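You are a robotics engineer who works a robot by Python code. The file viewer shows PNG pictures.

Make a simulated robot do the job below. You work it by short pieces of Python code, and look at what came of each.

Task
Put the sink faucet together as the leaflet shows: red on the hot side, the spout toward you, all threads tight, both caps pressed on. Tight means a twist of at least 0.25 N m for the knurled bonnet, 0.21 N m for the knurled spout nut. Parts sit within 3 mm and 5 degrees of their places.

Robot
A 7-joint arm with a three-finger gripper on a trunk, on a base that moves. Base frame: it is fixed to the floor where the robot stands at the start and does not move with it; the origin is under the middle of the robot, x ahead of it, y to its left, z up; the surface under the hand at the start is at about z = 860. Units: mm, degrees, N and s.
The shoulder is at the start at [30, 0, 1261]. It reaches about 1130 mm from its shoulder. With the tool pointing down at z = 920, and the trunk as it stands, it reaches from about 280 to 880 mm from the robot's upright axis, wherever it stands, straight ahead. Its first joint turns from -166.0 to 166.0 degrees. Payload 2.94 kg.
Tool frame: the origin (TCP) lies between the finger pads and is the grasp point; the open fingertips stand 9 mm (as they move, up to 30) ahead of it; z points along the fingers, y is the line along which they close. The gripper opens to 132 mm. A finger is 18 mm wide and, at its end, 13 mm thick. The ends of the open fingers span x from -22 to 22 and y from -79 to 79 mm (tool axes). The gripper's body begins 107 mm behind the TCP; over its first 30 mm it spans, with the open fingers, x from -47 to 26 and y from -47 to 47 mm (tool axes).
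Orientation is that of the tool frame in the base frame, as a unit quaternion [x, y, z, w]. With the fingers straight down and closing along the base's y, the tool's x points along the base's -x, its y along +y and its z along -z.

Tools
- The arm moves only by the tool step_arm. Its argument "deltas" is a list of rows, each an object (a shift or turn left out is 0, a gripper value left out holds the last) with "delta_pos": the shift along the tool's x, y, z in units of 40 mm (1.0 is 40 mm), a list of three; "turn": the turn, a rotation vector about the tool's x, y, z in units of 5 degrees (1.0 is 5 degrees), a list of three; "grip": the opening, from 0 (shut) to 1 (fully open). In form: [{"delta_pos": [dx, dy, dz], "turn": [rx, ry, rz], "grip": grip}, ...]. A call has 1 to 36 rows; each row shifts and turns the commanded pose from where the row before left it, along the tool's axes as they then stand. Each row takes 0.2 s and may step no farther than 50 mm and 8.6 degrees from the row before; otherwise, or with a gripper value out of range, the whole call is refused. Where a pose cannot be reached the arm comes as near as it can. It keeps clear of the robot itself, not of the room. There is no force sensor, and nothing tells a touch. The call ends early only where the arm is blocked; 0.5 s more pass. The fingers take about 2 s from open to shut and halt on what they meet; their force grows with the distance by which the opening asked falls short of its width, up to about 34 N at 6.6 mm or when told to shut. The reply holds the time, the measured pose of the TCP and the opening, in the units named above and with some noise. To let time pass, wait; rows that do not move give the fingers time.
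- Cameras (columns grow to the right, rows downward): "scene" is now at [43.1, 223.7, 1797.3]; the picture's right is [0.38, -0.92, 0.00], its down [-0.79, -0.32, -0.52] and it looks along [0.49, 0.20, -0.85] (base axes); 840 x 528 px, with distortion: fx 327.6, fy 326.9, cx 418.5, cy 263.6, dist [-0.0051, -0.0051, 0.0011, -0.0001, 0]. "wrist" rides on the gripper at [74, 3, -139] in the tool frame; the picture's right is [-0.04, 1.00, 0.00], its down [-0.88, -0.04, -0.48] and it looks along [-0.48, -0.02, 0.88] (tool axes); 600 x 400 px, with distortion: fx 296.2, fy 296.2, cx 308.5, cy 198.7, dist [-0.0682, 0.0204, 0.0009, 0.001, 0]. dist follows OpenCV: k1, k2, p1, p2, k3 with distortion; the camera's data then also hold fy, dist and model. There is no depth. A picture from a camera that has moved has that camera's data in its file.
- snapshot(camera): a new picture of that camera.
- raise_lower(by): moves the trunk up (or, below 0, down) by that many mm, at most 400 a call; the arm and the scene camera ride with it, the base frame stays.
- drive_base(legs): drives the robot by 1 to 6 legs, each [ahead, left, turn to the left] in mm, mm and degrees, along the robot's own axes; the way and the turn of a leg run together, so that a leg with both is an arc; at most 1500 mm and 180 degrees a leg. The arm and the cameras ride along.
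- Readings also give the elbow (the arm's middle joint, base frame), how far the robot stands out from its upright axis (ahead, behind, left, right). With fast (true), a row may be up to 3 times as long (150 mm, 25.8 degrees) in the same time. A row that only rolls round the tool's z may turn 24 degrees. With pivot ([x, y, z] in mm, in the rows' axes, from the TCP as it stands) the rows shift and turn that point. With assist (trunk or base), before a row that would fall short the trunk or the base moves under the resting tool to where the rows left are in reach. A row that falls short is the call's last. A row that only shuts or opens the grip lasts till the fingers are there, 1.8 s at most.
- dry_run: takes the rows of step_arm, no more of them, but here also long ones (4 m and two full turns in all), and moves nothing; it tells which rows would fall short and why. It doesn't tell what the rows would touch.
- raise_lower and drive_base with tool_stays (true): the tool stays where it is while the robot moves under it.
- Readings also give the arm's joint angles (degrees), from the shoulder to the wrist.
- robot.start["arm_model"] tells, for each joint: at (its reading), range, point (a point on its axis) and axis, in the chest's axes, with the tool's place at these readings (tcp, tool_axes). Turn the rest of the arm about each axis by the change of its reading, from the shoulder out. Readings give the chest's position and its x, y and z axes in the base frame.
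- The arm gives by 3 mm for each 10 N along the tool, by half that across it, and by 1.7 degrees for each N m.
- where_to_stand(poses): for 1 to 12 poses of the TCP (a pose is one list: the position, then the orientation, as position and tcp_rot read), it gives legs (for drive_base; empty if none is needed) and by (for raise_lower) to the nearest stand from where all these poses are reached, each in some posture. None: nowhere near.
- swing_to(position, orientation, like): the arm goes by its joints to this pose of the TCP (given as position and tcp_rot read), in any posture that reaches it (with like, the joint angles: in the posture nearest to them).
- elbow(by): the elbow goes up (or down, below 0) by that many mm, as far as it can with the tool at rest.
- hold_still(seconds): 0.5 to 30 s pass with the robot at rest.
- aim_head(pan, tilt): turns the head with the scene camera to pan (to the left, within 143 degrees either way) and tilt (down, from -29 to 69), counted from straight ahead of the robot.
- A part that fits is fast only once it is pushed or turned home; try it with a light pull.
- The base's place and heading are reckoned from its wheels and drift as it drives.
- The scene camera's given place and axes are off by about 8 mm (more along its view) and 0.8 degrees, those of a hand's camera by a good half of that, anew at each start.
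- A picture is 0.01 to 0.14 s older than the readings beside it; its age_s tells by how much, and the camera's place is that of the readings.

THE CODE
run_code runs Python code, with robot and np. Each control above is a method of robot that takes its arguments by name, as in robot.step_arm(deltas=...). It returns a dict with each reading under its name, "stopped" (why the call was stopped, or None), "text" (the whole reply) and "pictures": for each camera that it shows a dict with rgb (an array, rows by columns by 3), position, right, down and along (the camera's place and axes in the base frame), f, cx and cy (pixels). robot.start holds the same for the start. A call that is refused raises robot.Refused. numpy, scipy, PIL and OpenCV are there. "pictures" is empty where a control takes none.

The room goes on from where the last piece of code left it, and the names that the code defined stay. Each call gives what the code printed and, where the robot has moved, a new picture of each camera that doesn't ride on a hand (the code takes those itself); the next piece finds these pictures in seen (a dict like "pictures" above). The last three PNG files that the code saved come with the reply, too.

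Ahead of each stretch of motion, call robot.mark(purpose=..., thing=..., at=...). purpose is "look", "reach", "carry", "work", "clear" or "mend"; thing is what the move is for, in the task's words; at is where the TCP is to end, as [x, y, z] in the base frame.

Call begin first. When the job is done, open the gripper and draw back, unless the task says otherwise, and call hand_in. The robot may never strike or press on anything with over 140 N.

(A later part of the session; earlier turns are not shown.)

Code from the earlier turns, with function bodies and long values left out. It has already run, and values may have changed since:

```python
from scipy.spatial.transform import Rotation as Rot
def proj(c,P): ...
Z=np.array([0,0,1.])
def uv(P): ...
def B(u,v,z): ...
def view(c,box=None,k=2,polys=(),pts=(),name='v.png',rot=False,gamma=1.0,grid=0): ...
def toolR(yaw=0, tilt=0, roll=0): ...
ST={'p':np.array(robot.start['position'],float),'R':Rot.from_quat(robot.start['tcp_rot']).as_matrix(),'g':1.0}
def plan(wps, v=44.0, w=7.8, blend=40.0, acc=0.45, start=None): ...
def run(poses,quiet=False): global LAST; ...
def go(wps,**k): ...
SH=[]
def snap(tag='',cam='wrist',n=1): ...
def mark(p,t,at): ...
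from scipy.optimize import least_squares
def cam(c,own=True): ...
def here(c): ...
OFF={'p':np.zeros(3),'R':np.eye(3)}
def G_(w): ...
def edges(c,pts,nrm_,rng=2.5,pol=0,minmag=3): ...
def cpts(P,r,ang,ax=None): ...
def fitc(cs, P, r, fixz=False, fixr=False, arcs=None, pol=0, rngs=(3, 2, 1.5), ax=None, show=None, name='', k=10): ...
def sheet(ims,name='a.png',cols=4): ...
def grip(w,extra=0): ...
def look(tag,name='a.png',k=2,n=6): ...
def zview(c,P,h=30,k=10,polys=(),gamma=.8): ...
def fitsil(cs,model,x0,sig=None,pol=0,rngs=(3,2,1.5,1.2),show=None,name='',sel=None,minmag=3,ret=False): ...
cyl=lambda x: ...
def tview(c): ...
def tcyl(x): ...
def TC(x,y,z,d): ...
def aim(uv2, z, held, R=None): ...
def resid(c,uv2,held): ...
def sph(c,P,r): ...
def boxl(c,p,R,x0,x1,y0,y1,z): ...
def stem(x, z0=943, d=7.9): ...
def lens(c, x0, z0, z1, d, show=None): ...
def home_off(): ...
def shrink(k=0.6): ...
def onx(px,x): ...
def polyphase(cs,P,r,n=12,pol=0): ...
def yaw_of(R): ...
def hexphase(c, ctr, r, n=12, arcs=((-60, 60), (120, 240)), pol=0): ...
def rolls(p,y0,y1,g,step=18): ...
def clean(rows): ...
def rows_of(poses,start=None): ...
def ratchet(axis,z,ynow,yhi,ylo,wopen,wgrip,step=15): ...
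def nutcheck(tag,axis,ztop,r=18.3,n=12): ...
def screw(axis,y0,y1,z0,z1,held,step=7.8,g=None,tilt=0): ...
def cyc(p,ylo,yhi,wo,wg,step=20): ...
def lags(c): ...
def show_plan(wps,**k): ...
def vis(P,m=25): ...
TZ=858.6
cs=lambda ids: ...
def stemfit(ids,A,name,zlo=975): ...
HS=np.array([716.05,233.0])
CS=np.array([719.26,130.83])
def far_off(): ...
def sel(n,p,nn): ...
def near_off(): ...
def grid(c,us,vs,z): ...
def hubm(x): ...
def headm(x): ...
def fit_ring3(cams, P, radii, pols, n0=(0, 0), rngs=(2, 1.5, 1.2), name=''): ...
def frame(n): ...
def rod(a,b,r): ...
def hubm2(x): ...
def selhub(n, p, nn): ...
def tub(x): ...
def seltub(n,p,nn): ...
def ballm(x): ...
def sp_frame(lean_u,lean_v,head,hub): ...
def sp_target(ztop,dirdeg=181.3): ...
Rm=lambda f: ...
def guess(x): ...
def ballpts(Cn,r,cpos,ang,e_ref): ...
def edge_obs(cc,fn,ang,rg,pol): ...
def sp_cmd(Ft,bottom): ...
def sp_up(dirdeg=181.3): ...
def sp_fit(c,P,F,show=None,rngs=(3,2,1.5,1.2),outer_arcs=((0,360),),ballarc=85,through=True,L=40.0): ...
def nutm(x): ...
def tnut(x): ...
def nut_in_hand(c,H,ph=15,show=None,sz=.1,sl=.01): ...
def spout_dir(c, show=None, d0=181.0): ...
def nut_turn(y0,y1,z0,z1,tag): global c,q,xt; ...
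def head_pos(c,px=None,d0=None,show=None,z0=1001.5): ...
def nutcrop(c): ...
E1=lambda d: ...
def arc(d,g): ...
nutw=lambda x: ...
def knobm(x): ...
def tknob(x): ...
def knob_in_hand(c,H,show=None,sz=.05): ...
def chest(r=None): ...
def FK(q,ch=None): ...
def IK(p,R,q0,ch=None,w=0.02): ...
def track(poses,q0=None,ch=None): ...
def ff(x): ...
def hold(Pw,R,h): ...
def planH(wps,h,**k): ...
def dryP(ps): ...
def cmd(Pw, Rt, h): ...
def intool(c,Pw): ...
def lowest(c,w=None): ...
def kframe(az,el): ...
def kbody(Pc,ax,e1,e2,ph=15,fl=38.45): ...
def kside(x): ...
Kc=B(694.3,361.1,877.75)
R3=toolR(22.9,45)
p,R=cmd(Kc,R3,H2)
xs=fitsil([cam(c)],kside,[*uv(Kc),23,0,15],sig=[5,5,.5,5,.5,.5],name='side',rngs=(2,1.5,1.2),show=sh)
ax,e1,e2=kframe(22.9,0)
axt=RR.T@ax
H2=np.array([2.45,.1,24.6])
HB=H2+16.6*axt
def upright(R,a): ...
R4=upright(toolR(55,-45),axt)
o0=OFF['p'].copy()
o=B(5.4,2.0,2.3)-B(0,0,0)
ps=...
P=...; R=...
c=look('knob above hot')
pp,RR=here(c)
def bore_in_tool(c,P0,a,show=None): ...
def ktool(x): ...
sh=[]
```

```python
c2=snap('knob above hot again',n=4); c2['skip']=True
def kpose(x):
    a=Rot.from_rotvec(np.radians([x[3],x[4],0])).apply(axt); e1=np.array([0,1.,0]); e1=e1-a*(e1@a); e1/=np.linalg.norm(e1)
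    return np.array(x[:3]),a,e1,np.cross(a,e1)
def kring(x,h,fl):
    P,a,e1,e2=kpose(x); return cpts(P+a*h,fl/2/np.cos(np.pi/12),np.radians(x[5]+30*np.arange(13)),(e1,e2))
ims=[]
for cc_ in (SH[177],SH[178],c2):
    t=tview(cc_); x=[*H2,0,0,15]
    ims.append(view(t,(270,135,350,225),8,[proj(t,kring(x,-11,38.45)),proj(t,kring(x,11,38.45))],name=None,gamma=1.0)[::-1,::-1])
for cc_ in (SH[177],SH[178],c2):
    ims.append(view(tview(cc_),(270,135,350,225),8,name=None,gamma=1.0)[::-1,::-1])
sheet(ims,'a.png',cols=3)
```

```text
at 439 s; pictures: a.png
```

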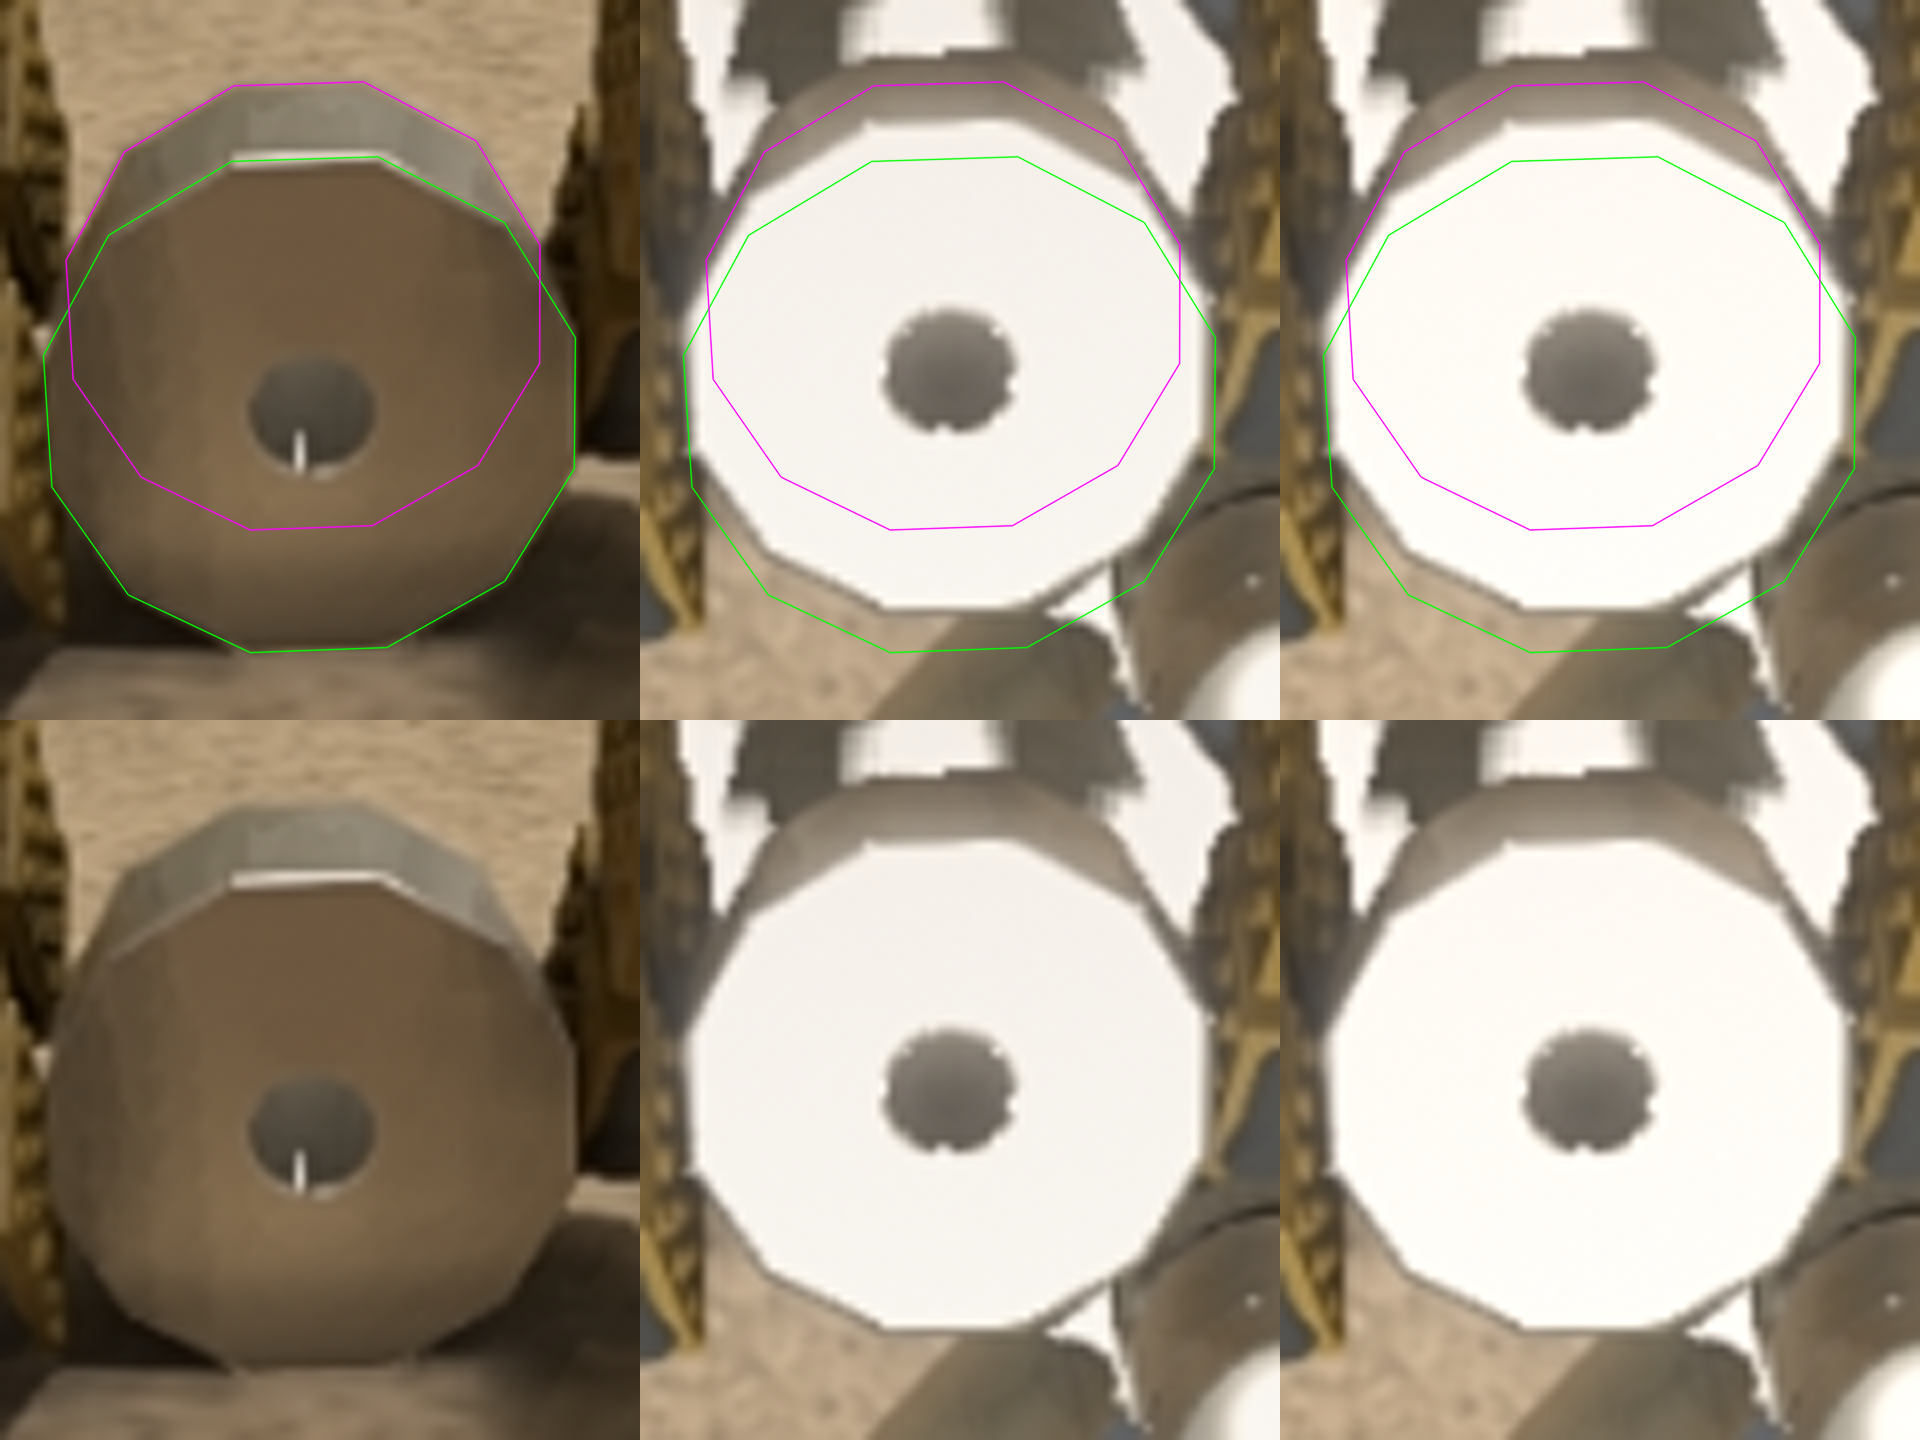

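```python
def seg_edges(t,A,Bp,ctr,pol,rng=2.0,trim=.18,minmag=2):
    a,b=proj(t,A),proj(t,Bp); n=max(3,int(np.linalg.norm(b-a))); s_=np.linspace(trim,1-trim,n)
    p=a+(b-a)*s_[:,None]; d=(b-a)/np.linalg.norm(b-a); nn=np.array([d[1],-d[0]]); nn*=np.sign((p.mean(0)-ctr)@nn)
    e,ok=edges(t,p,np.tile(nn,(n,1)),rng,pol,minmag); return e[ok],nn
def kfit(cc_,x0,glare,show,fixdepth=None,far=(-1,0,1)):
    t=tview(cc_); x=np.r_[x0,0.]
    for rg in (2.,1.5,1.2):
        top=kring(x,-11,38.45-.5); bot=kring(x,10.75,38.45-.25); ct=proj(t,top[:12].mean(0)); cb=proj(t,bot[:12].mean(0))
        obs=[]
        for k in range(12):
            e,nn=seg_edges(t,top[k],top[k+1],ct,-1 if glare else 0,rg); obs.append(('t',k,e,nn))
        k0=int(np.argmax([proj(t,(bot[k]+bot[k+1])/2)[1] for k in range(12)]))
        for j in far:
            k=(k0+j)%12; e,nn=seg_edges(t,bot[k],bot[k+1],cb,0,rg); obs.append(('b',k,e,nn))
        P,a,e1,e2=kpose(x); ang=np.radians(np.arange(0,360,8.)); q=proj(t,cpts(P-11*a,4.7,ang,(e1,e2))); nb=q-q.mean(0); nb/=np.linalg.norm(nb,axis=1)[:,None]
        eb,ok=edges(t,q,nb,rg,1 if glare else 0,2)
        def f(x,det=False):
            top=proj(t,kring(x,-11,38.45-.5)); bot=proj(t,kring(x,10.75,38.45-.25)); out=[]
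            for kind,k,e,nn in obs:
                r_=top if kind=='t' else bot; d=r_[k+1]-r_[k]; n2=np.array([d[1],-d[0]]); n2/=np.linalg.norm(n2); n2*=np.sign(n2@nn)
                out.append((e-r_[k])@n2-(x[6] if kind=='t' else 0))
            P,a,e1,e2=kpose(x); q=proj(t,cpts(P-11*a,4.7,ang,(e1,e2)))
            out.append((((eb-q)*nb).sum(1)+x[6])[ok])
            if det: return out
            return np.concatenate(out+[[x[3]*2,(x[5]-15)*1,x[6]*(0.3 if glare else 10)]])
        s=least_squares(f,x,loss='soft_l1',f_scale=.3); x=s.x
    P,a,e1,e2=kpose(x)
    print(np.round(x,2).tolist(),'hub',np.round(P+16.6*a,2).tolist()); print('   ',[round(float(np.median(r)),2) if len(r) else None for r in f(x,True)])
    show.append(view(t,(270,135,350,225),8,[proj(t,kring(x,-11,37.95)),proj(t,kring(x,10.75,38.2))],name=None)[::-1,::-1])
    return x
sh=[]
xa=kfit(SH[177],[*H2,0,0,15],False,sh)
xb=kfit(SH[178],[0,0.1,24.5,0,-2,15],True,sh)
xc=kfit(SH[178],[-3,0.1,30,0,0,15],True,sh)
sheet(sh,'a.png')
```

```text
[2.57, 0.07, 24.37, -0.05, -1.1, 14.85, 0.32] hub [-9.37, 0.08, 35.9]
    [0.52, -0.3, 0.08, -0.06, -0.05, 0.14, 0.06, 0.03, -0.19, 0.09, 0.05, 0.14, 0.01, -0.08, -0.05, -0.01]
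[-0.36, 0.18, 23.76, 0.08, 0.12, 14.93, -0.18] hub [-12.05, 0.16, 35.54]
    [-0.03, -0.06, 0.04, -0.02, 0.01, -0.19, 0.2, 0.01, 0.2, -0.29, -0.09, 0.16, 0.13, -0.43, 0.07, 0.05]
[-0.36, 0.18, 23.76, 0.08, 0.12, 14.93, -0.18] hub [-12.05, 0.16, 35.54]
    [-0.03, -0.06, 0.04, -0.02, 0.01, -0.19, 0.2, 0.01, 0.2, -0.29, -0.09, 0.16, 0.13, -0.43, 0.07, 0.05]
at 439 s; pictures: a.png
```

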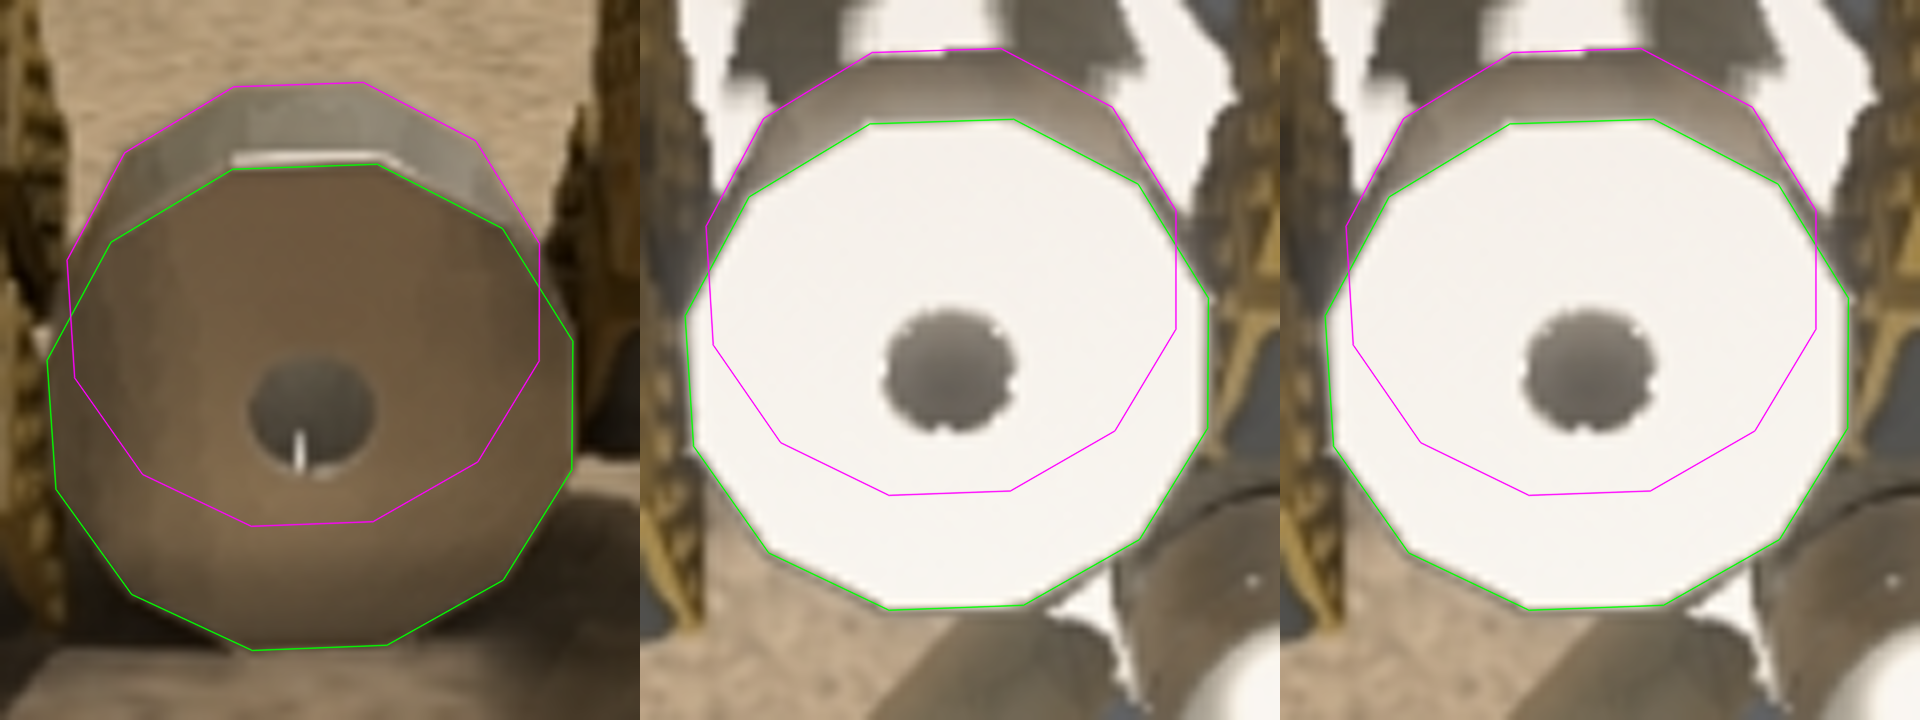

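```python
c=SH[178]; H2=np.array([-.45,.18,24.1]); HB=H2+16.6*axt
resid(c,HS[:2],HB)
cc=cam(c); a=np.radians(np.arange(0,361,10))
ims=[zview(cc,B(*CS[:2],990),30,10,[proj(cc,cpts(B(*CS[:2],996.1),3.0,a)),proj(cc,cpts(B(*CS[:2],995),3.95,a)),proj(cc,cpts(B(*CS[:2],986.1),4.5,a))],gamma=1),zview(cc,B(*CS[:2],990),30,10,gamma=1)]
sheet(ims,'a.png')
sh=[]
x=fitsil([cc],cyl,[*CS[:2],986.1,995.6,7.9],sig=[3,3,.02,.02,.1],name='cold stem',rngs=(1.5,1.2),show=sh); print(x[:2]-CS[:2])
```

```text
held point at [716.56, 235.8, 1000.26] miss [0.51, 2.8]
cold stem [719.05, 132.0, 986.1, 995.6, 7.91] n 47 mad 0.1
[-0.2  1.2]
at 439 s; pictures: a.png
```

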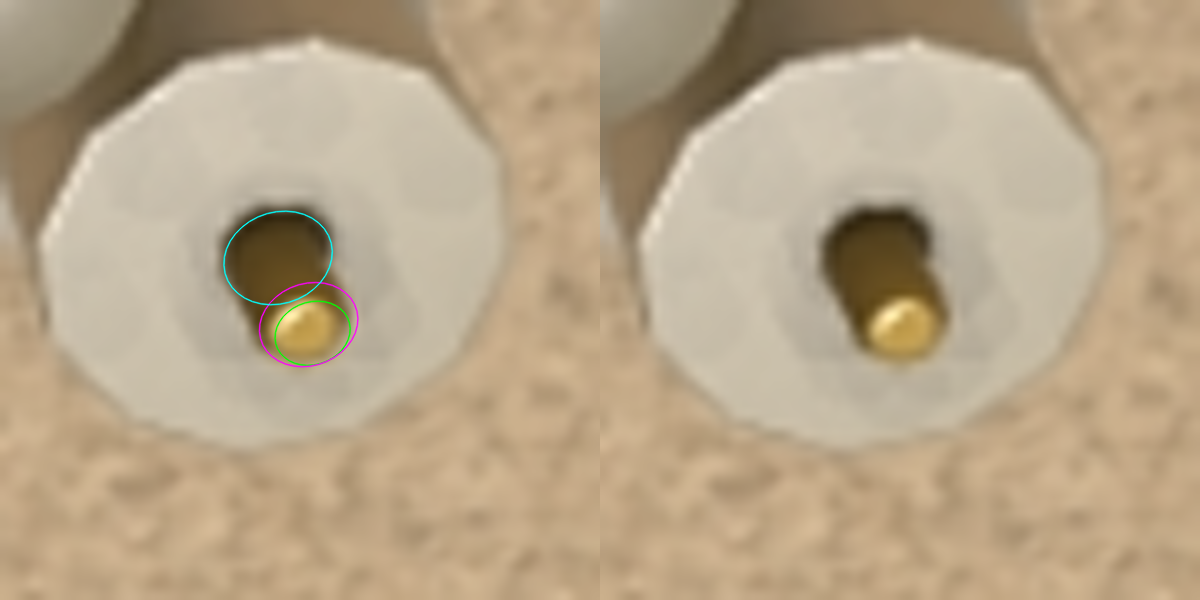

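```python
tg=HS[:2]+np.array([0,.3])
Rc_=ST['R']; Rt=OFF['R']@Rc_
p=hold(B(*tg,998.0),Rt,HB)-OFF['p']
run([((ST['p']+p)/2,Rc_,0.),(p,Rc_,0.)])
c=look('knob over hot 2'); sh=[]
xb=kfit(c,[-.36,0.18,23.8,0,0,15],True,sh); sheet(sh,'b.png')
resid(c,tg,HB)
x=fitsil([cam(c)],cyl,[*CS[:2],986.1,995.6,7.9],sig=[3,3,.02,.02,.1],name='cold stem',rngs=(1.5,1.2)); print(x[:2]-CS[:2])
```

```text
t 439.5 uvz [ 725.7  245.5 1031.6] err(uvz) [4.5 1.4 2.5] rot err [0.15, -0.07, -0.27] w 38.5 J [-21.9, 39.5, 10.4, 97.3, -23.3, 73.7, -17.6] stopped None
cam in tool [77.82, 2.41, -142.58] rot [0.43, -0.16, -0.34] table 858.55 sd [0.04, 0.04, 0.07, 0.0, 0.01, 0.01, 0.0] mad 0.17
  180 knob over hot 2 ex [-0.33, 0.88, -0.52, 0.03, -0.05, -0.03] sd [0.1, 0.08, 0.06] links 2810
true tcp [725.9, 246.71, 1031.17] off [4.73, 2.63, 2.04] rot(u,v,z) [0.09, -0.17, -0.31] reading off [4.5 1.4 2.5]
[-0.42, 0.18, 23.77, 0.07, 0.01, 14.99, -0.14] hub [-12.13, 0.17, 35.53]
    [-0.04, -0.06, 0.05, 0.02, -0.0, -0.15, 0.23, -0.23, 0.33, -0.25, -0.09, 0.16, 0.03, -0.1, 0.05, 0.05]
held point at [716.21, 233.25, 997.13] miss [0.16, -0.05]
cold stem [719.04, 131.94, 986.1, 995.6, 7.91] n 47 mad 0.15
[-0.2  1.1]
at 440 s; pictures: scene, a.png, b.png
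```

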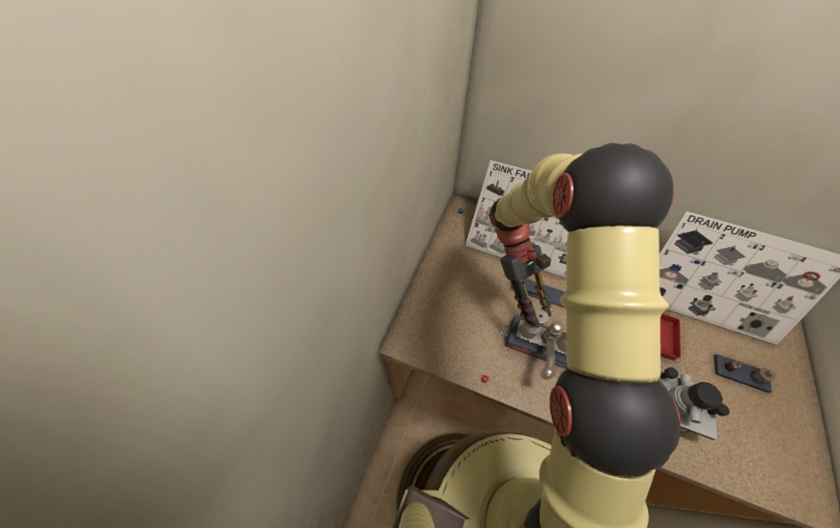

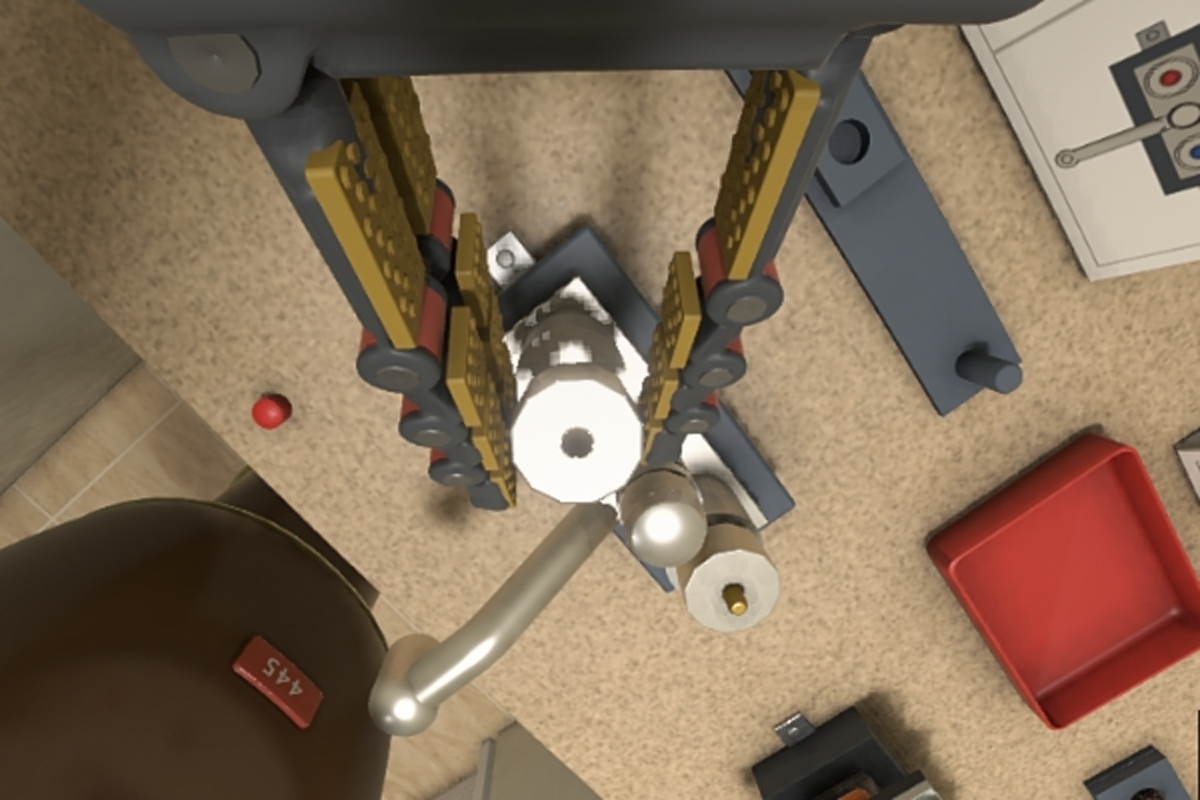

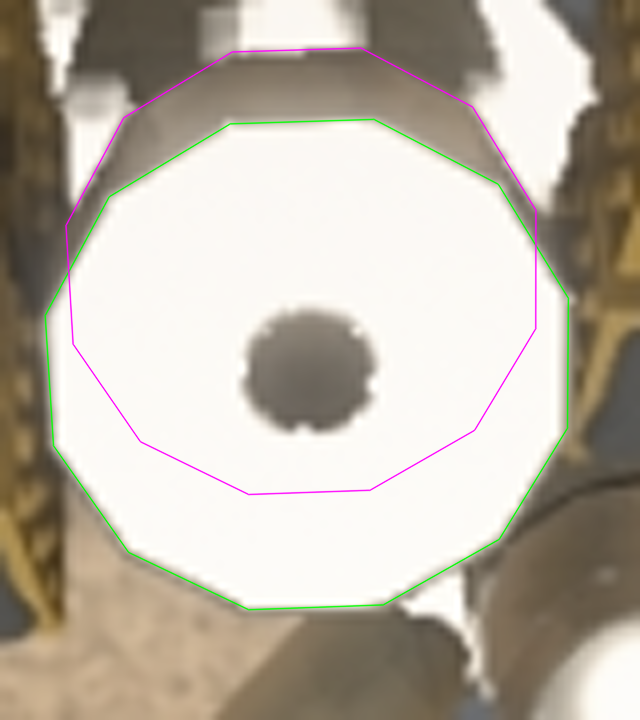

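```python
p=ST['p']-Z*11
go([(p,None,0.)],v=3)
c=look('knob on hot 1'); sh=[]
xb=kfit(c,[-.36,0.18,23.8,0,0,15],True,sh); sheet(sh,'b.png')
resid(c,tg,HB)
```

```text
t 440.8 uvz [ 725.3  246.1 1020.9] err(uvz) [4.1 2.  2.8] rot err [0.15, -0.07, -0.27] w 38.5 J [-22.0, 40.4, 10.8, 96.8, -23.4, 73.0, -17.3] stopped None
cam in tool [77.82, 2.41, -142.59] rot [0.43, -0.16, -0.34] table 858.55 sd [0.04, 0.04, 0.07, 0.0, 0.01, 0.01, 0.0] mad 0.17
  181 knob on hot 1 ex [0.18, 1.1, -0.02, -0.0, -0.08, -0.03] sd [0.09, 0.08, 0.05] links 3087
true tcp [725.9, 247.13, 1021.42] off [4.73, 3.05, 3.28] rot(u,v,z) [0.03, -0.14, -0.3] reading off [4.1 2.  2.8]
[-0.29, 0.17, 23.48, 0.13, -0.14, 15.01, -0.16] hub [-12.03, 0.14, 35.21]
    [-0.05, -0.06, 0.04, -0.0, -0.04, -0.31, 0.18, 0.17, 0.12, -0.29, -0.07, 0.12, -0.03, 0.14, -0.06, 0.04]
held point at [716.19, 233.63, 987.4] miss [0.14, 0.33]
at 441 s; pictures: scene, a.png, b.png
```

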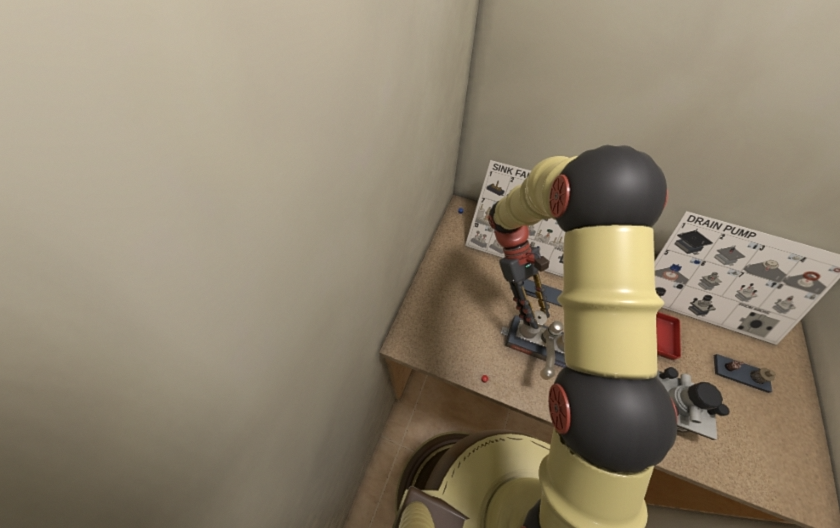

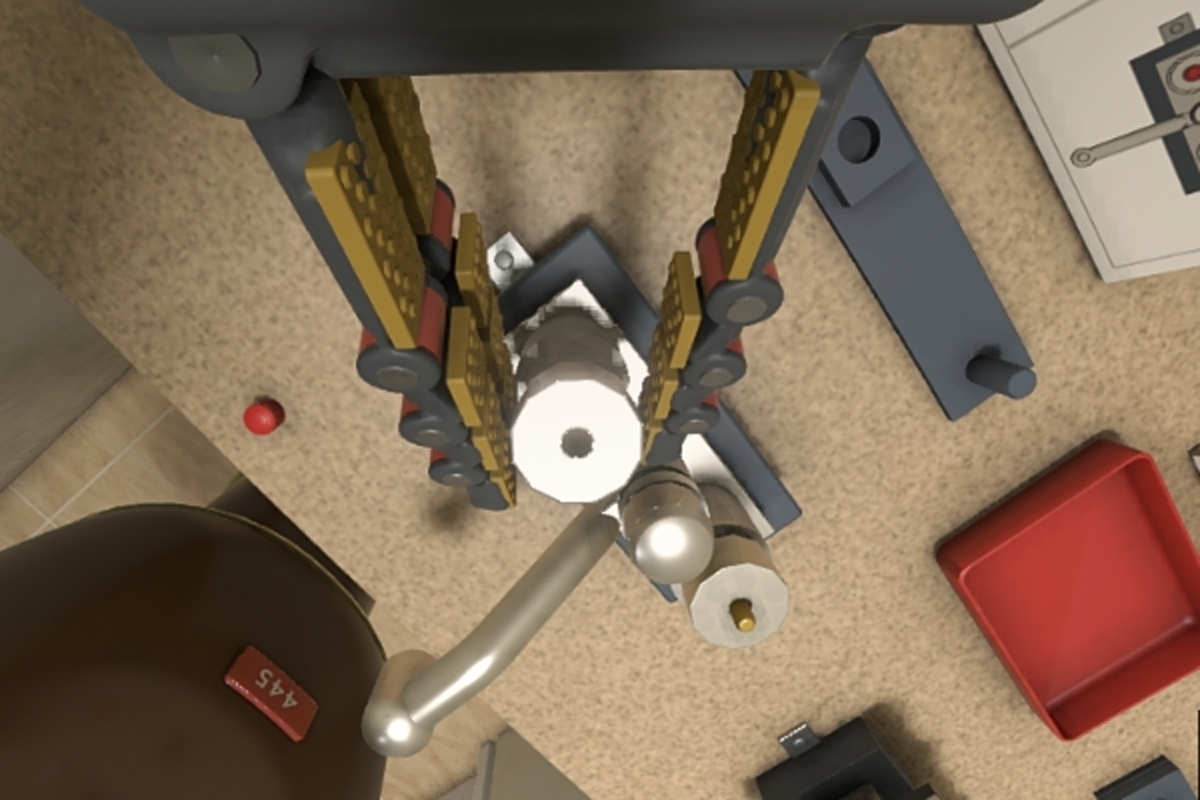

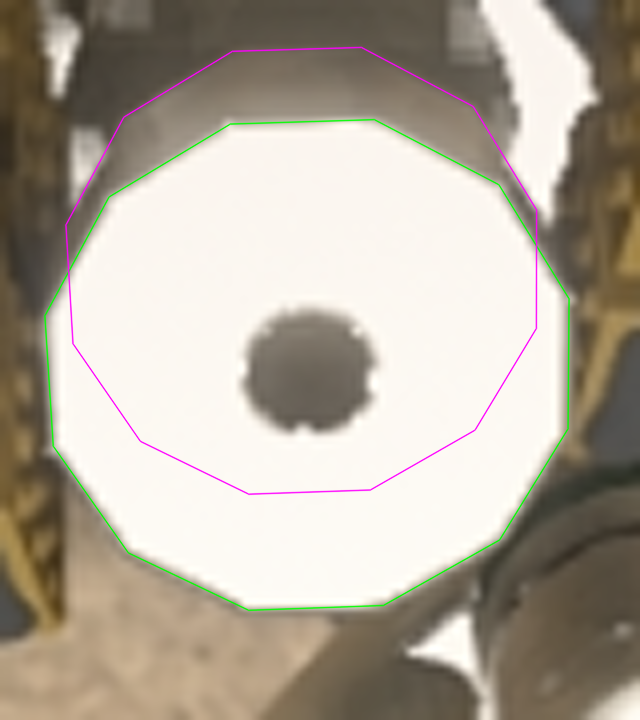

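```python
p=ST['p']-Z*(987.4-963.6)
go([(p,None,0.)],v=7)
c=look('knob on hot 2',name='b.png'); q=resid(c,tg,HB); print([round(z_+TZ,1) for z_ in lowest(c)])
if q[2]<966:
    mark('clear','knob',ST['p']+OFF['p'])
    grip(50)
    c=look('hot knob released')
```

```text
t 442.0 uvz [724.  245.5 997.4] err(uvz) [2.8 1.4 3.1] rot err [0.15, -0.07, -0.27] w 38.5 J [-21.9, 42.2, 11.7, 96.0, -23.7, 71.1, -16.5] stopped None
cam in tool [77.81, 2.41, -142.6] rot [0.43, -0.16, -0.34] table 858.55 sd [0.04, 0.04, 0.07, 0.0, 0.01, 0.01, 0.0] mad 0.17
  182 knob on hot 2 ex [0.01, 0.37, -0.32, 0.05, -0.06, -0.07] sd [0.09, 0.07, 0.05] links 3019
true tcp [725.23, 246.23, 997.41] off [4.06, 2.15, 3.08] rot(u,v,z) [0.09, -0.17, -0.32] reading off [2.8 1.4 3.1]
held point at [715.54, 232.77, 963.37] miss [-0.51, -0.53]
[np.float64(991.5), np.float64(960.6), np.float64(982.5), np.float64(969.8)]
t 442.8 uvz [723.7 245.4 997.3] err(uvz) [2.6 1.3 3. ] rot err [0.15, -0.07, -0.27] w 49.3 J [-21.9, 42.2, 11.8, 96.0, -23.7, 71.0, -16.4] stopped None
cam in tool [77.8, 2.4, -142.6] rot [0.43, -0.16, -0.34] table 858.55 sd [0.04, 0.04, 0.07, 0.0, 0.01, 0.01, 0.0] mad 0.17
  183 hot knob released ex [0.03, 0.5, -0.44, 0.03, -0.07, -0.06] sd [0.09, 0.07, 0.05] links 2977
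true tcp [725.04, 246.19, 997.17] off [3.87, 2.11, 2.83] rot(u,v,z) [0.06, -0.17, -0.3] reading off [2.6 1.3 3. ]
at 443 s; pictures: scene, b.png, a.png
```

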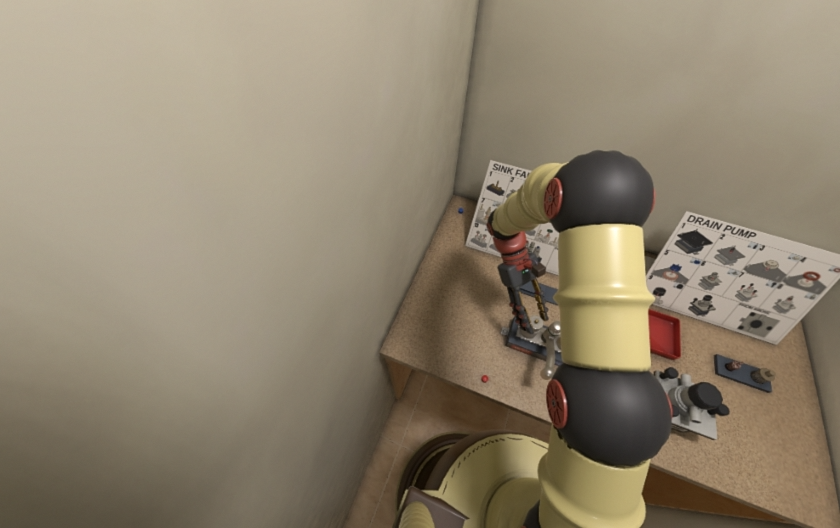

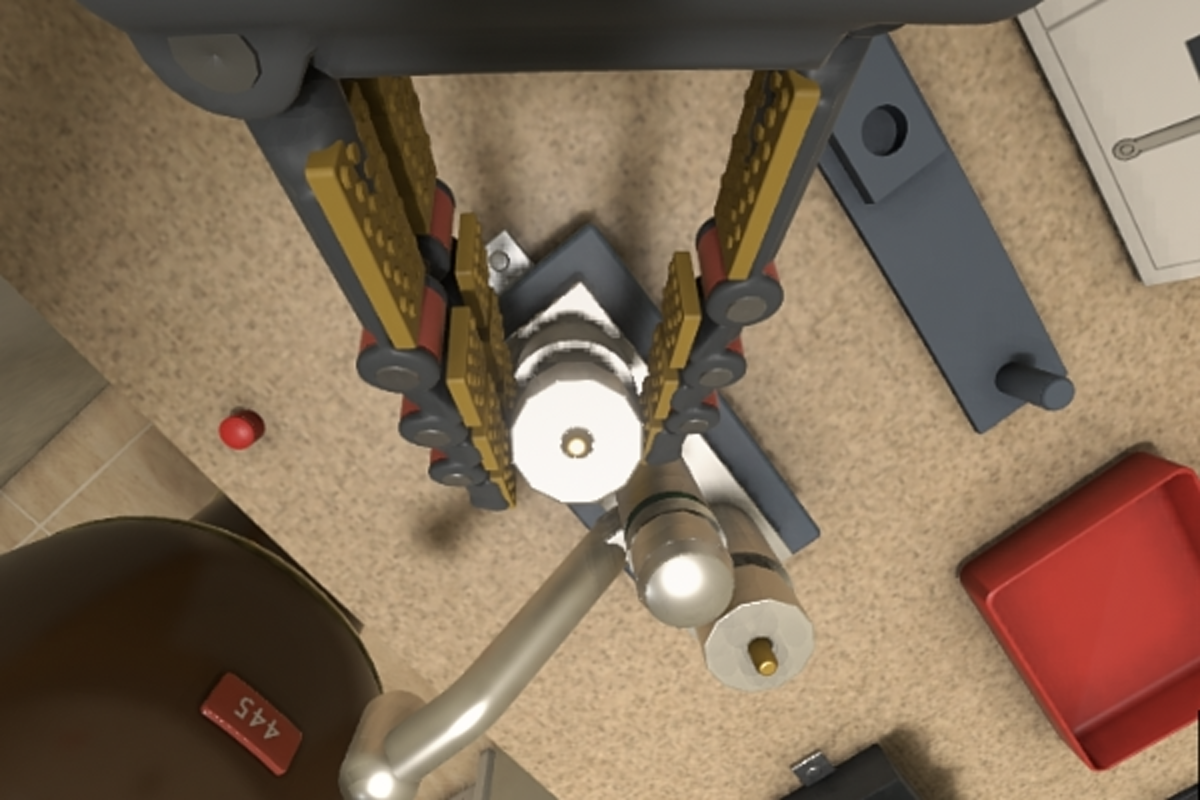

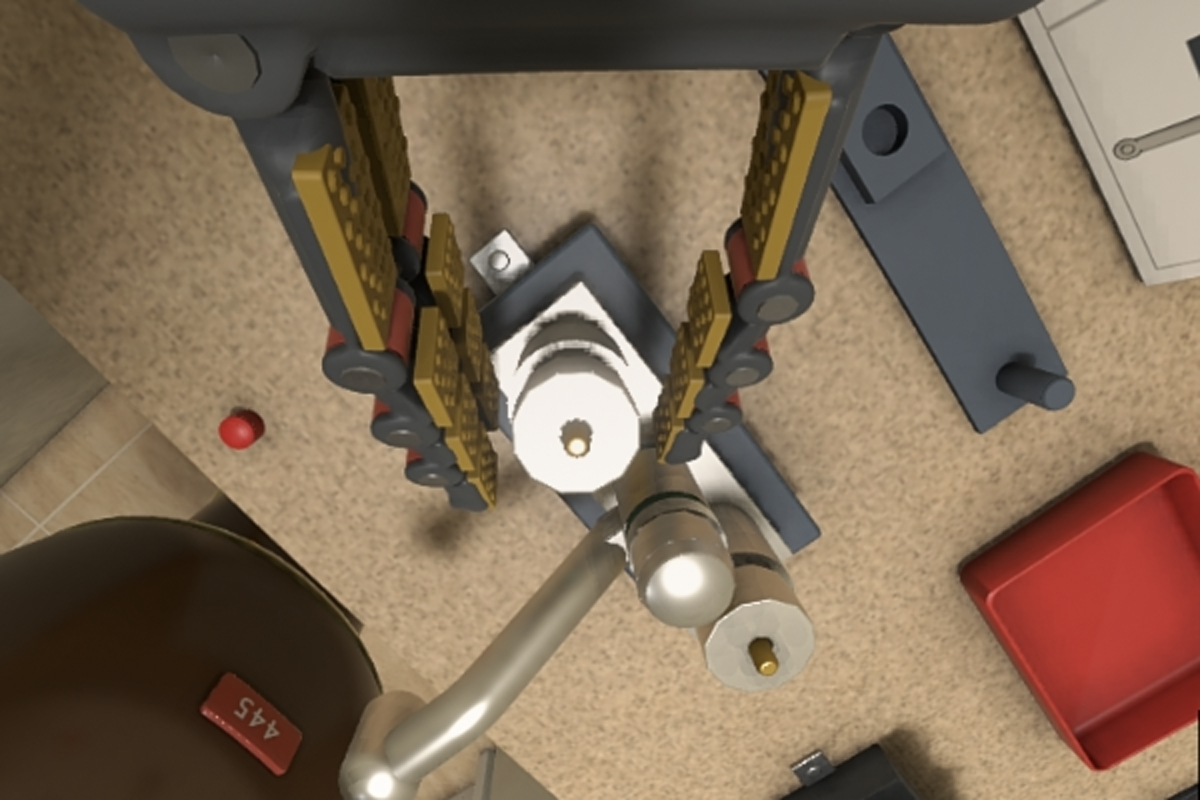

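```python
def cappts(P,D,h1,h2,a=None,ax=None):
    ang=np.radians(np.arange(0,360,10.)); a=Z if a is None else a; r=D/2
    pts=[cpts(P,r,ang,ax),cpts(P+a*h1,r,ang,ax)]
    for t in np.radians([15,30,45,60,75,88]): pts.append(cpts(P+a*(h1+(h2-h1)*np.sin(t)),r*np.cos(t),ang,ax))
    return np.vstack(pts)
def capm(x): return cappts(B(x[0],x[1],858.55),x[2],x[3],x[4])
sh=[]
ids=[168,173,174,175,178,181,182,183]
xr=fitsil(cs(ids),capm,[559,305,17,9,12.4],sig=[20,20,3,3,3],pol=[-.3,.8,.5],show=sh,name='red',rngs=(4,3,2,1.5,1.2))
sheet(sh,'a.png')
ids=[25,31,32,88]
sh=[]
xbl=fitsil(cs(ids),capm,[1110.3,568.7,*xr[2:]],sig=[20,20,.05,.05,.05],pol=[.8,.4,-.5],show=sh,name='blue',rngs=(2,1.5,1.2))
sheet(sh,'b.png')
for i in ids: print(i,np.round(uv(cam(SH[i])['position'])))
# leaflet panels 13, 14 and result
view(SH[177],(150,225,335,300),k=9,name='c.png',rot=True)
```

```text
red [556.12, 303.41, 17.69, 11.51, 15.13] n 511 mad 0.09
blue [1110.59, 568.72, 17.6, 11.51, 15.13] n 260 mad 0.09
25 [ 866.  550. 1089.]
31 [ 916.  562. 1072.]
32 [ 918.  565. 1032.]
88 [ 779.  576. 1057.]
at 443 s; pictures: a.png, b.png, c.png
```

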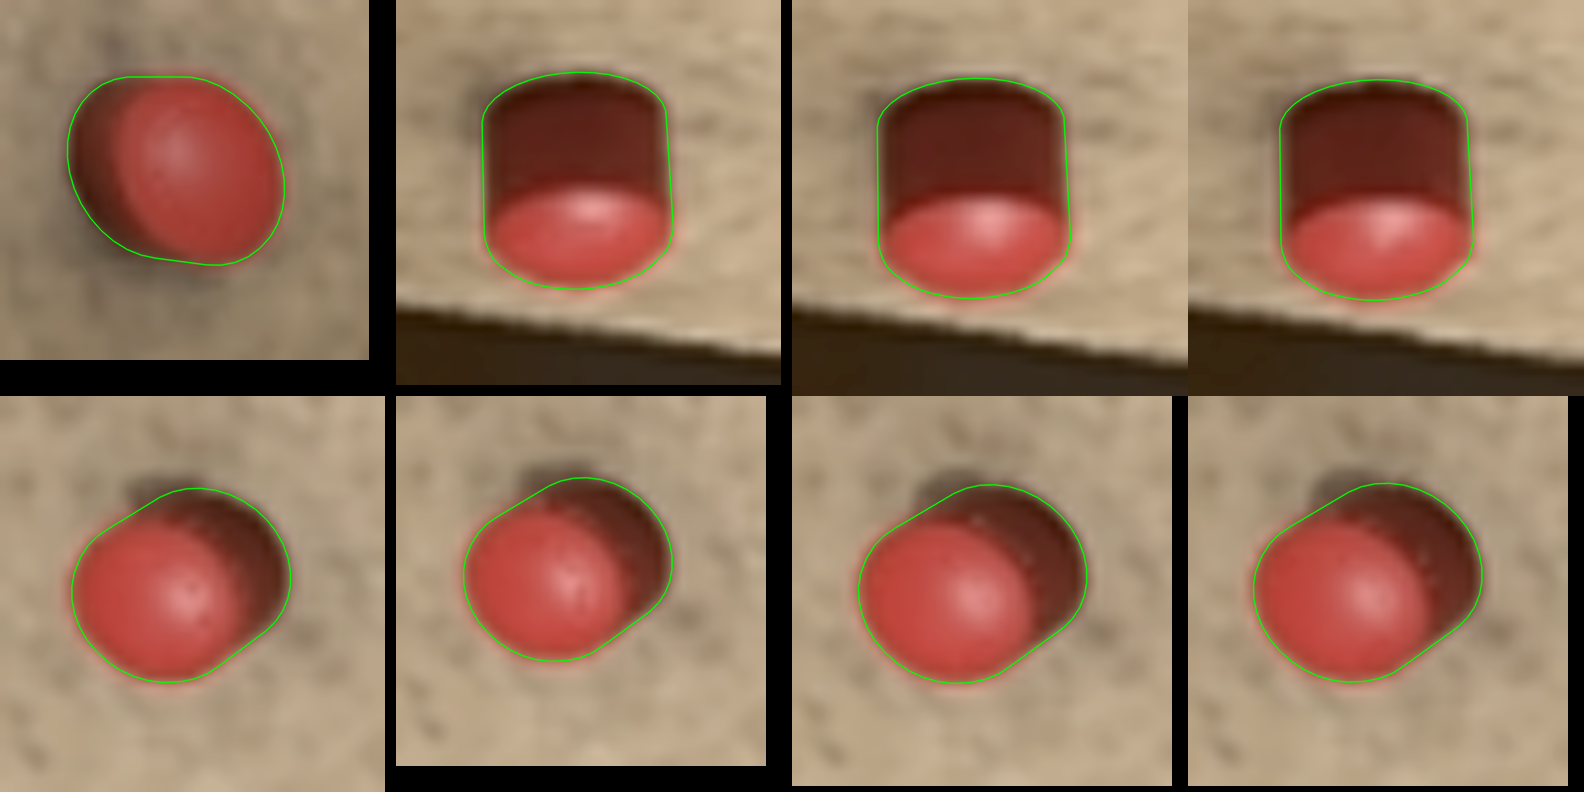

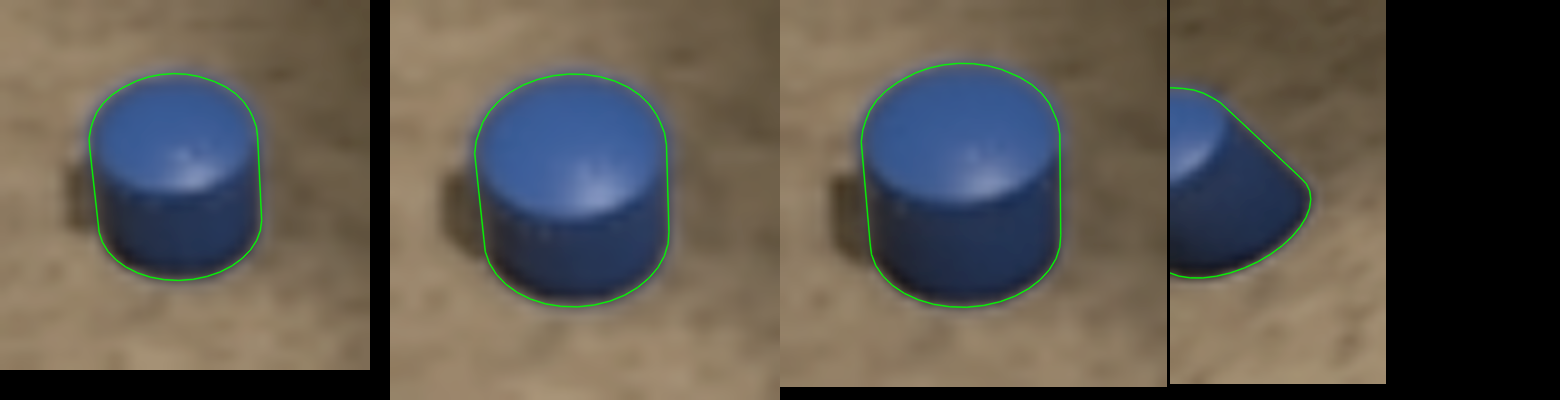

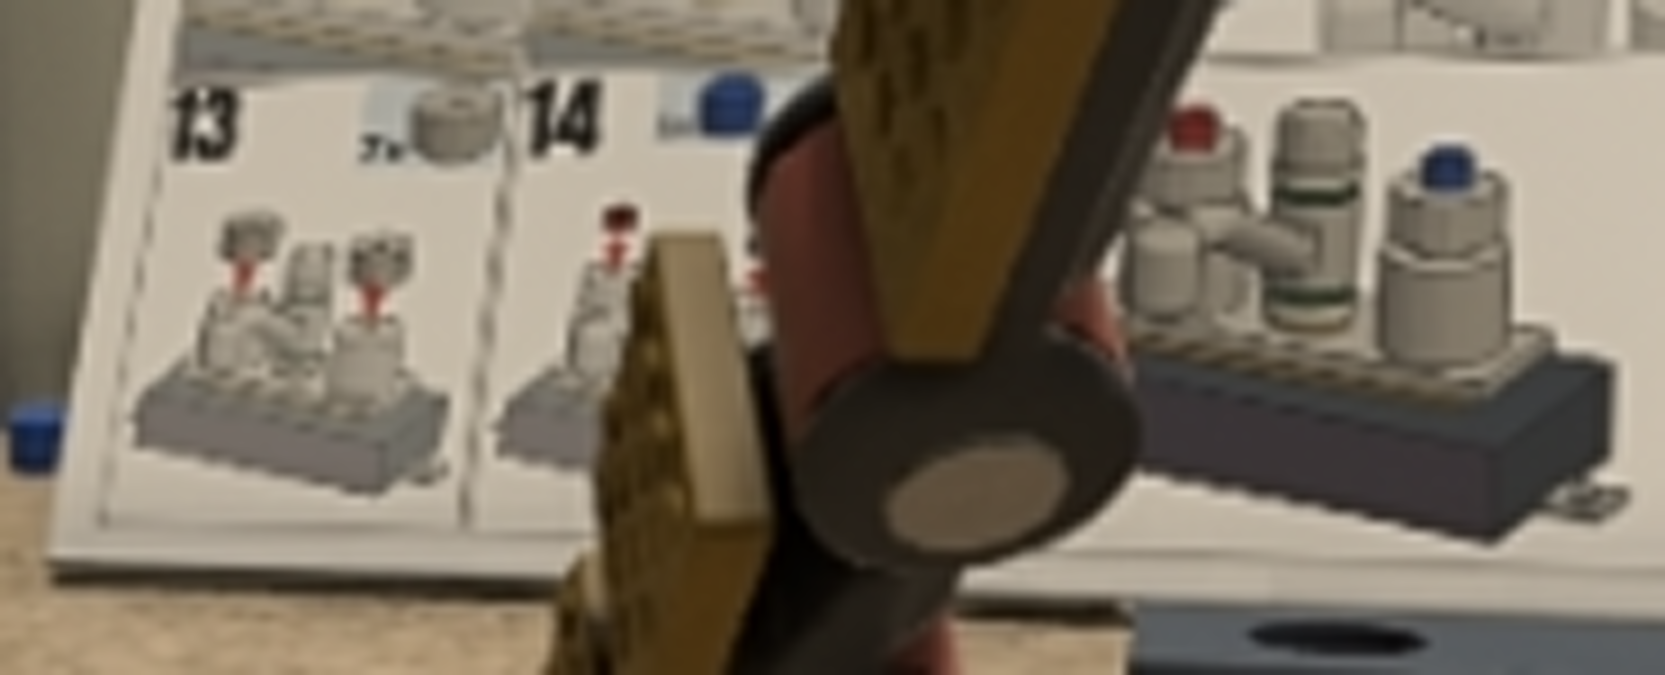

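```python
RC=np.array([556.1,303.4]); o=B(4.2,1.6,3.4)-B(0,0,0)
Rr=toolR(-70); Pa=ST['p']-ST['R'][:,2]*45+Z*6
W=[(Pa,None,None,25),(B(690,320,1030)-o,toolR(15,-25),G_(40)),(B(575,308,975)-o,toolR(-56,-3),G_(32)),(B(*RC,935)-o,Rr,None),(B(*RC,893)-o,Rr,None,22)]
ps=plan(W,v=40,blend=25)
for (P,R,g),(q,e) in zip(ps,track(ps)):
    print(np.round(uv(P+o)).tolist(),np.round(q).tolist(),round(e,1),round(g*132),'cam',np.round(uv(P+o+R@np.array([103,0,-130]))).tolist())
dryP(ps)
```

```text
[729.0, 251.0, 1006.0] [-23.0, 43.0, 11.0, 95.0, -23.0, 72.0, -17.0] 0.0 50 cam [740.0, 267.0, 1171.0]
[737.0, 263.0, 1022.0] [-23.0, 43.0, 10.0, 94.0, -23.0, 75.0, -17.0] 0.0 50 cam [748.0, 278.0, 1187.0]
[736.0, 276.0, 1033.0] [-24.0, 42.0, 10.0, 94.0, -20.0, 75.0, -16.0] 0.0 49 cam [744.0, 288.0, 1198.0]
[730.0, 283.0, 1034.0] [-22.0, 40.0, 10.0, 95.0, -16.0, 74.0, -12.0] 0.0 48 cam [731.0, 290.0, 1200.0]
[722.0, 292.0, 1033.0] [-22.0, 38.0, 10.0, 96.0, -12.0, 71.0, -9.0] 0.0 46 cam [715.0, 292.0, 1199.0]
[713.0, 300.0, 1032.0] [-21.0, 36.0, 11.0, 99.0, -8.0, 68.0, -5.0] 0.0 44 cam [698.0, 296.0, 1198.0]
[704.0, 307.0, 1031.0] [-20.0, 34.0, 11.0, 101.0, -4.0, 64.0, -2.0] 0.0 43 cam [680.0, 301.0, 1195.0]
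[694.0, 313.0, 1029.0] [-19.0, 31.0, 12.0, 104.0, -0.0, 59.0, 1.0] 0.0 41 cam [662.0, 304.0, 1192.0]
[684.0, 317.0, 1026.0] [-18.0, 29.0, 13.0, 107.0, 2.0, 55.0, 5.0] 0.0 40 cam [643.0, 310.0, 1187.0]
[673.0, 318.0, 1022.0] [-18.0, 27.0, 14.0, 110.0, 4.0, 51.0, 10.0] 0.0 39 cam [626.0, 319.0, 1181.0]
[661.0, 317.0, 1016.0] [-18.0, 25.0, 15.0, 113.0, 6.0, 47.0, 16.0] 0.0 38 cam [609.0, 327.0, 1173.0]
[650.0, 316.0, 1011.0] [-17.0, 23.0, 16.0, 116.0, 8.0, 42.0, 21.0] 0.0 37 cam [593.0, 334.0, 1165.0]
[638.0, 315.0, 1005.0] [-17.0, 21.0, 17.0, 119.0, 9.0, 38.0, 27.0] 0.0 36 cam [578.0, 343.0, 1157.0]
[627.0, 313.0, 1000.0] [-18.0, 19.0, 19.0, 122.0, 11.0, 33.0, 33.0] 0.0 36 cam [565.0, 351.0, 1149.0]
[615.0, 312.0, 994.0] [-18.0, 17.0, 20.0, 125.0, 12.0, 28.0, 38.0] 0.0 35 cam [553.0, 360.0, 1140.0]
[603.0, 311.0, 989.0] [-19.0, 16.0, 21.0, 127.0, 14.0, 23.0, 45.0] 0.0 34 cam [542.0, 368.0, 1132.0]
[592.0, 310.0, 983.0] [-20.0, 14.0, 22.0, 130.0, 15.0, 18.0, 51.0] 0.0 33 cam [533.0, 376.0, 1123.0]
[581.0, 309.0, 976.0] [-21.0, 14.0, 22.0, 133.0, 16.0, 13.0, 59.0] 0.0 32 cam [526.0, 384.0, 1113.0]
[570.0, 307.0, 963.0] [-23.0, 16.0, 22.0, 136.0, 16.0, 7.0, 67.0] 0.0 32 cam [521.0, 392.0, 1097.0]
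[560.0, 304.0, 942.0] [-24.0, 21.0, 18.0, 139.0, 18.0, 2.0, 74.0] 0.0 32 cam [521.0, 398.0, 1073.0]
[556.0, 303.0, 921.0] [-25.0, 19.0, 28.0, 133.0, 19.0, -0.0, 76.0] 0.0 32 cam [521.0, 400.0, 1051.0]
[556.0, 303.0, 902.0] [-25.0, 16.0, 38.0, 127.0, 19.0, -0.0, 77.0] 0.0 32 cam [521.0, 400.0, 1032.0]
[556.0, 303.0, 893.0] [-25.0, 14.0, 42.0, 124.0, 18.0, -0.0, 77.0] 0.0 32 cam [521.0, 400.0, 1023.0]
23 rows; every row is in reach
at 443 s; pictures: scene
```

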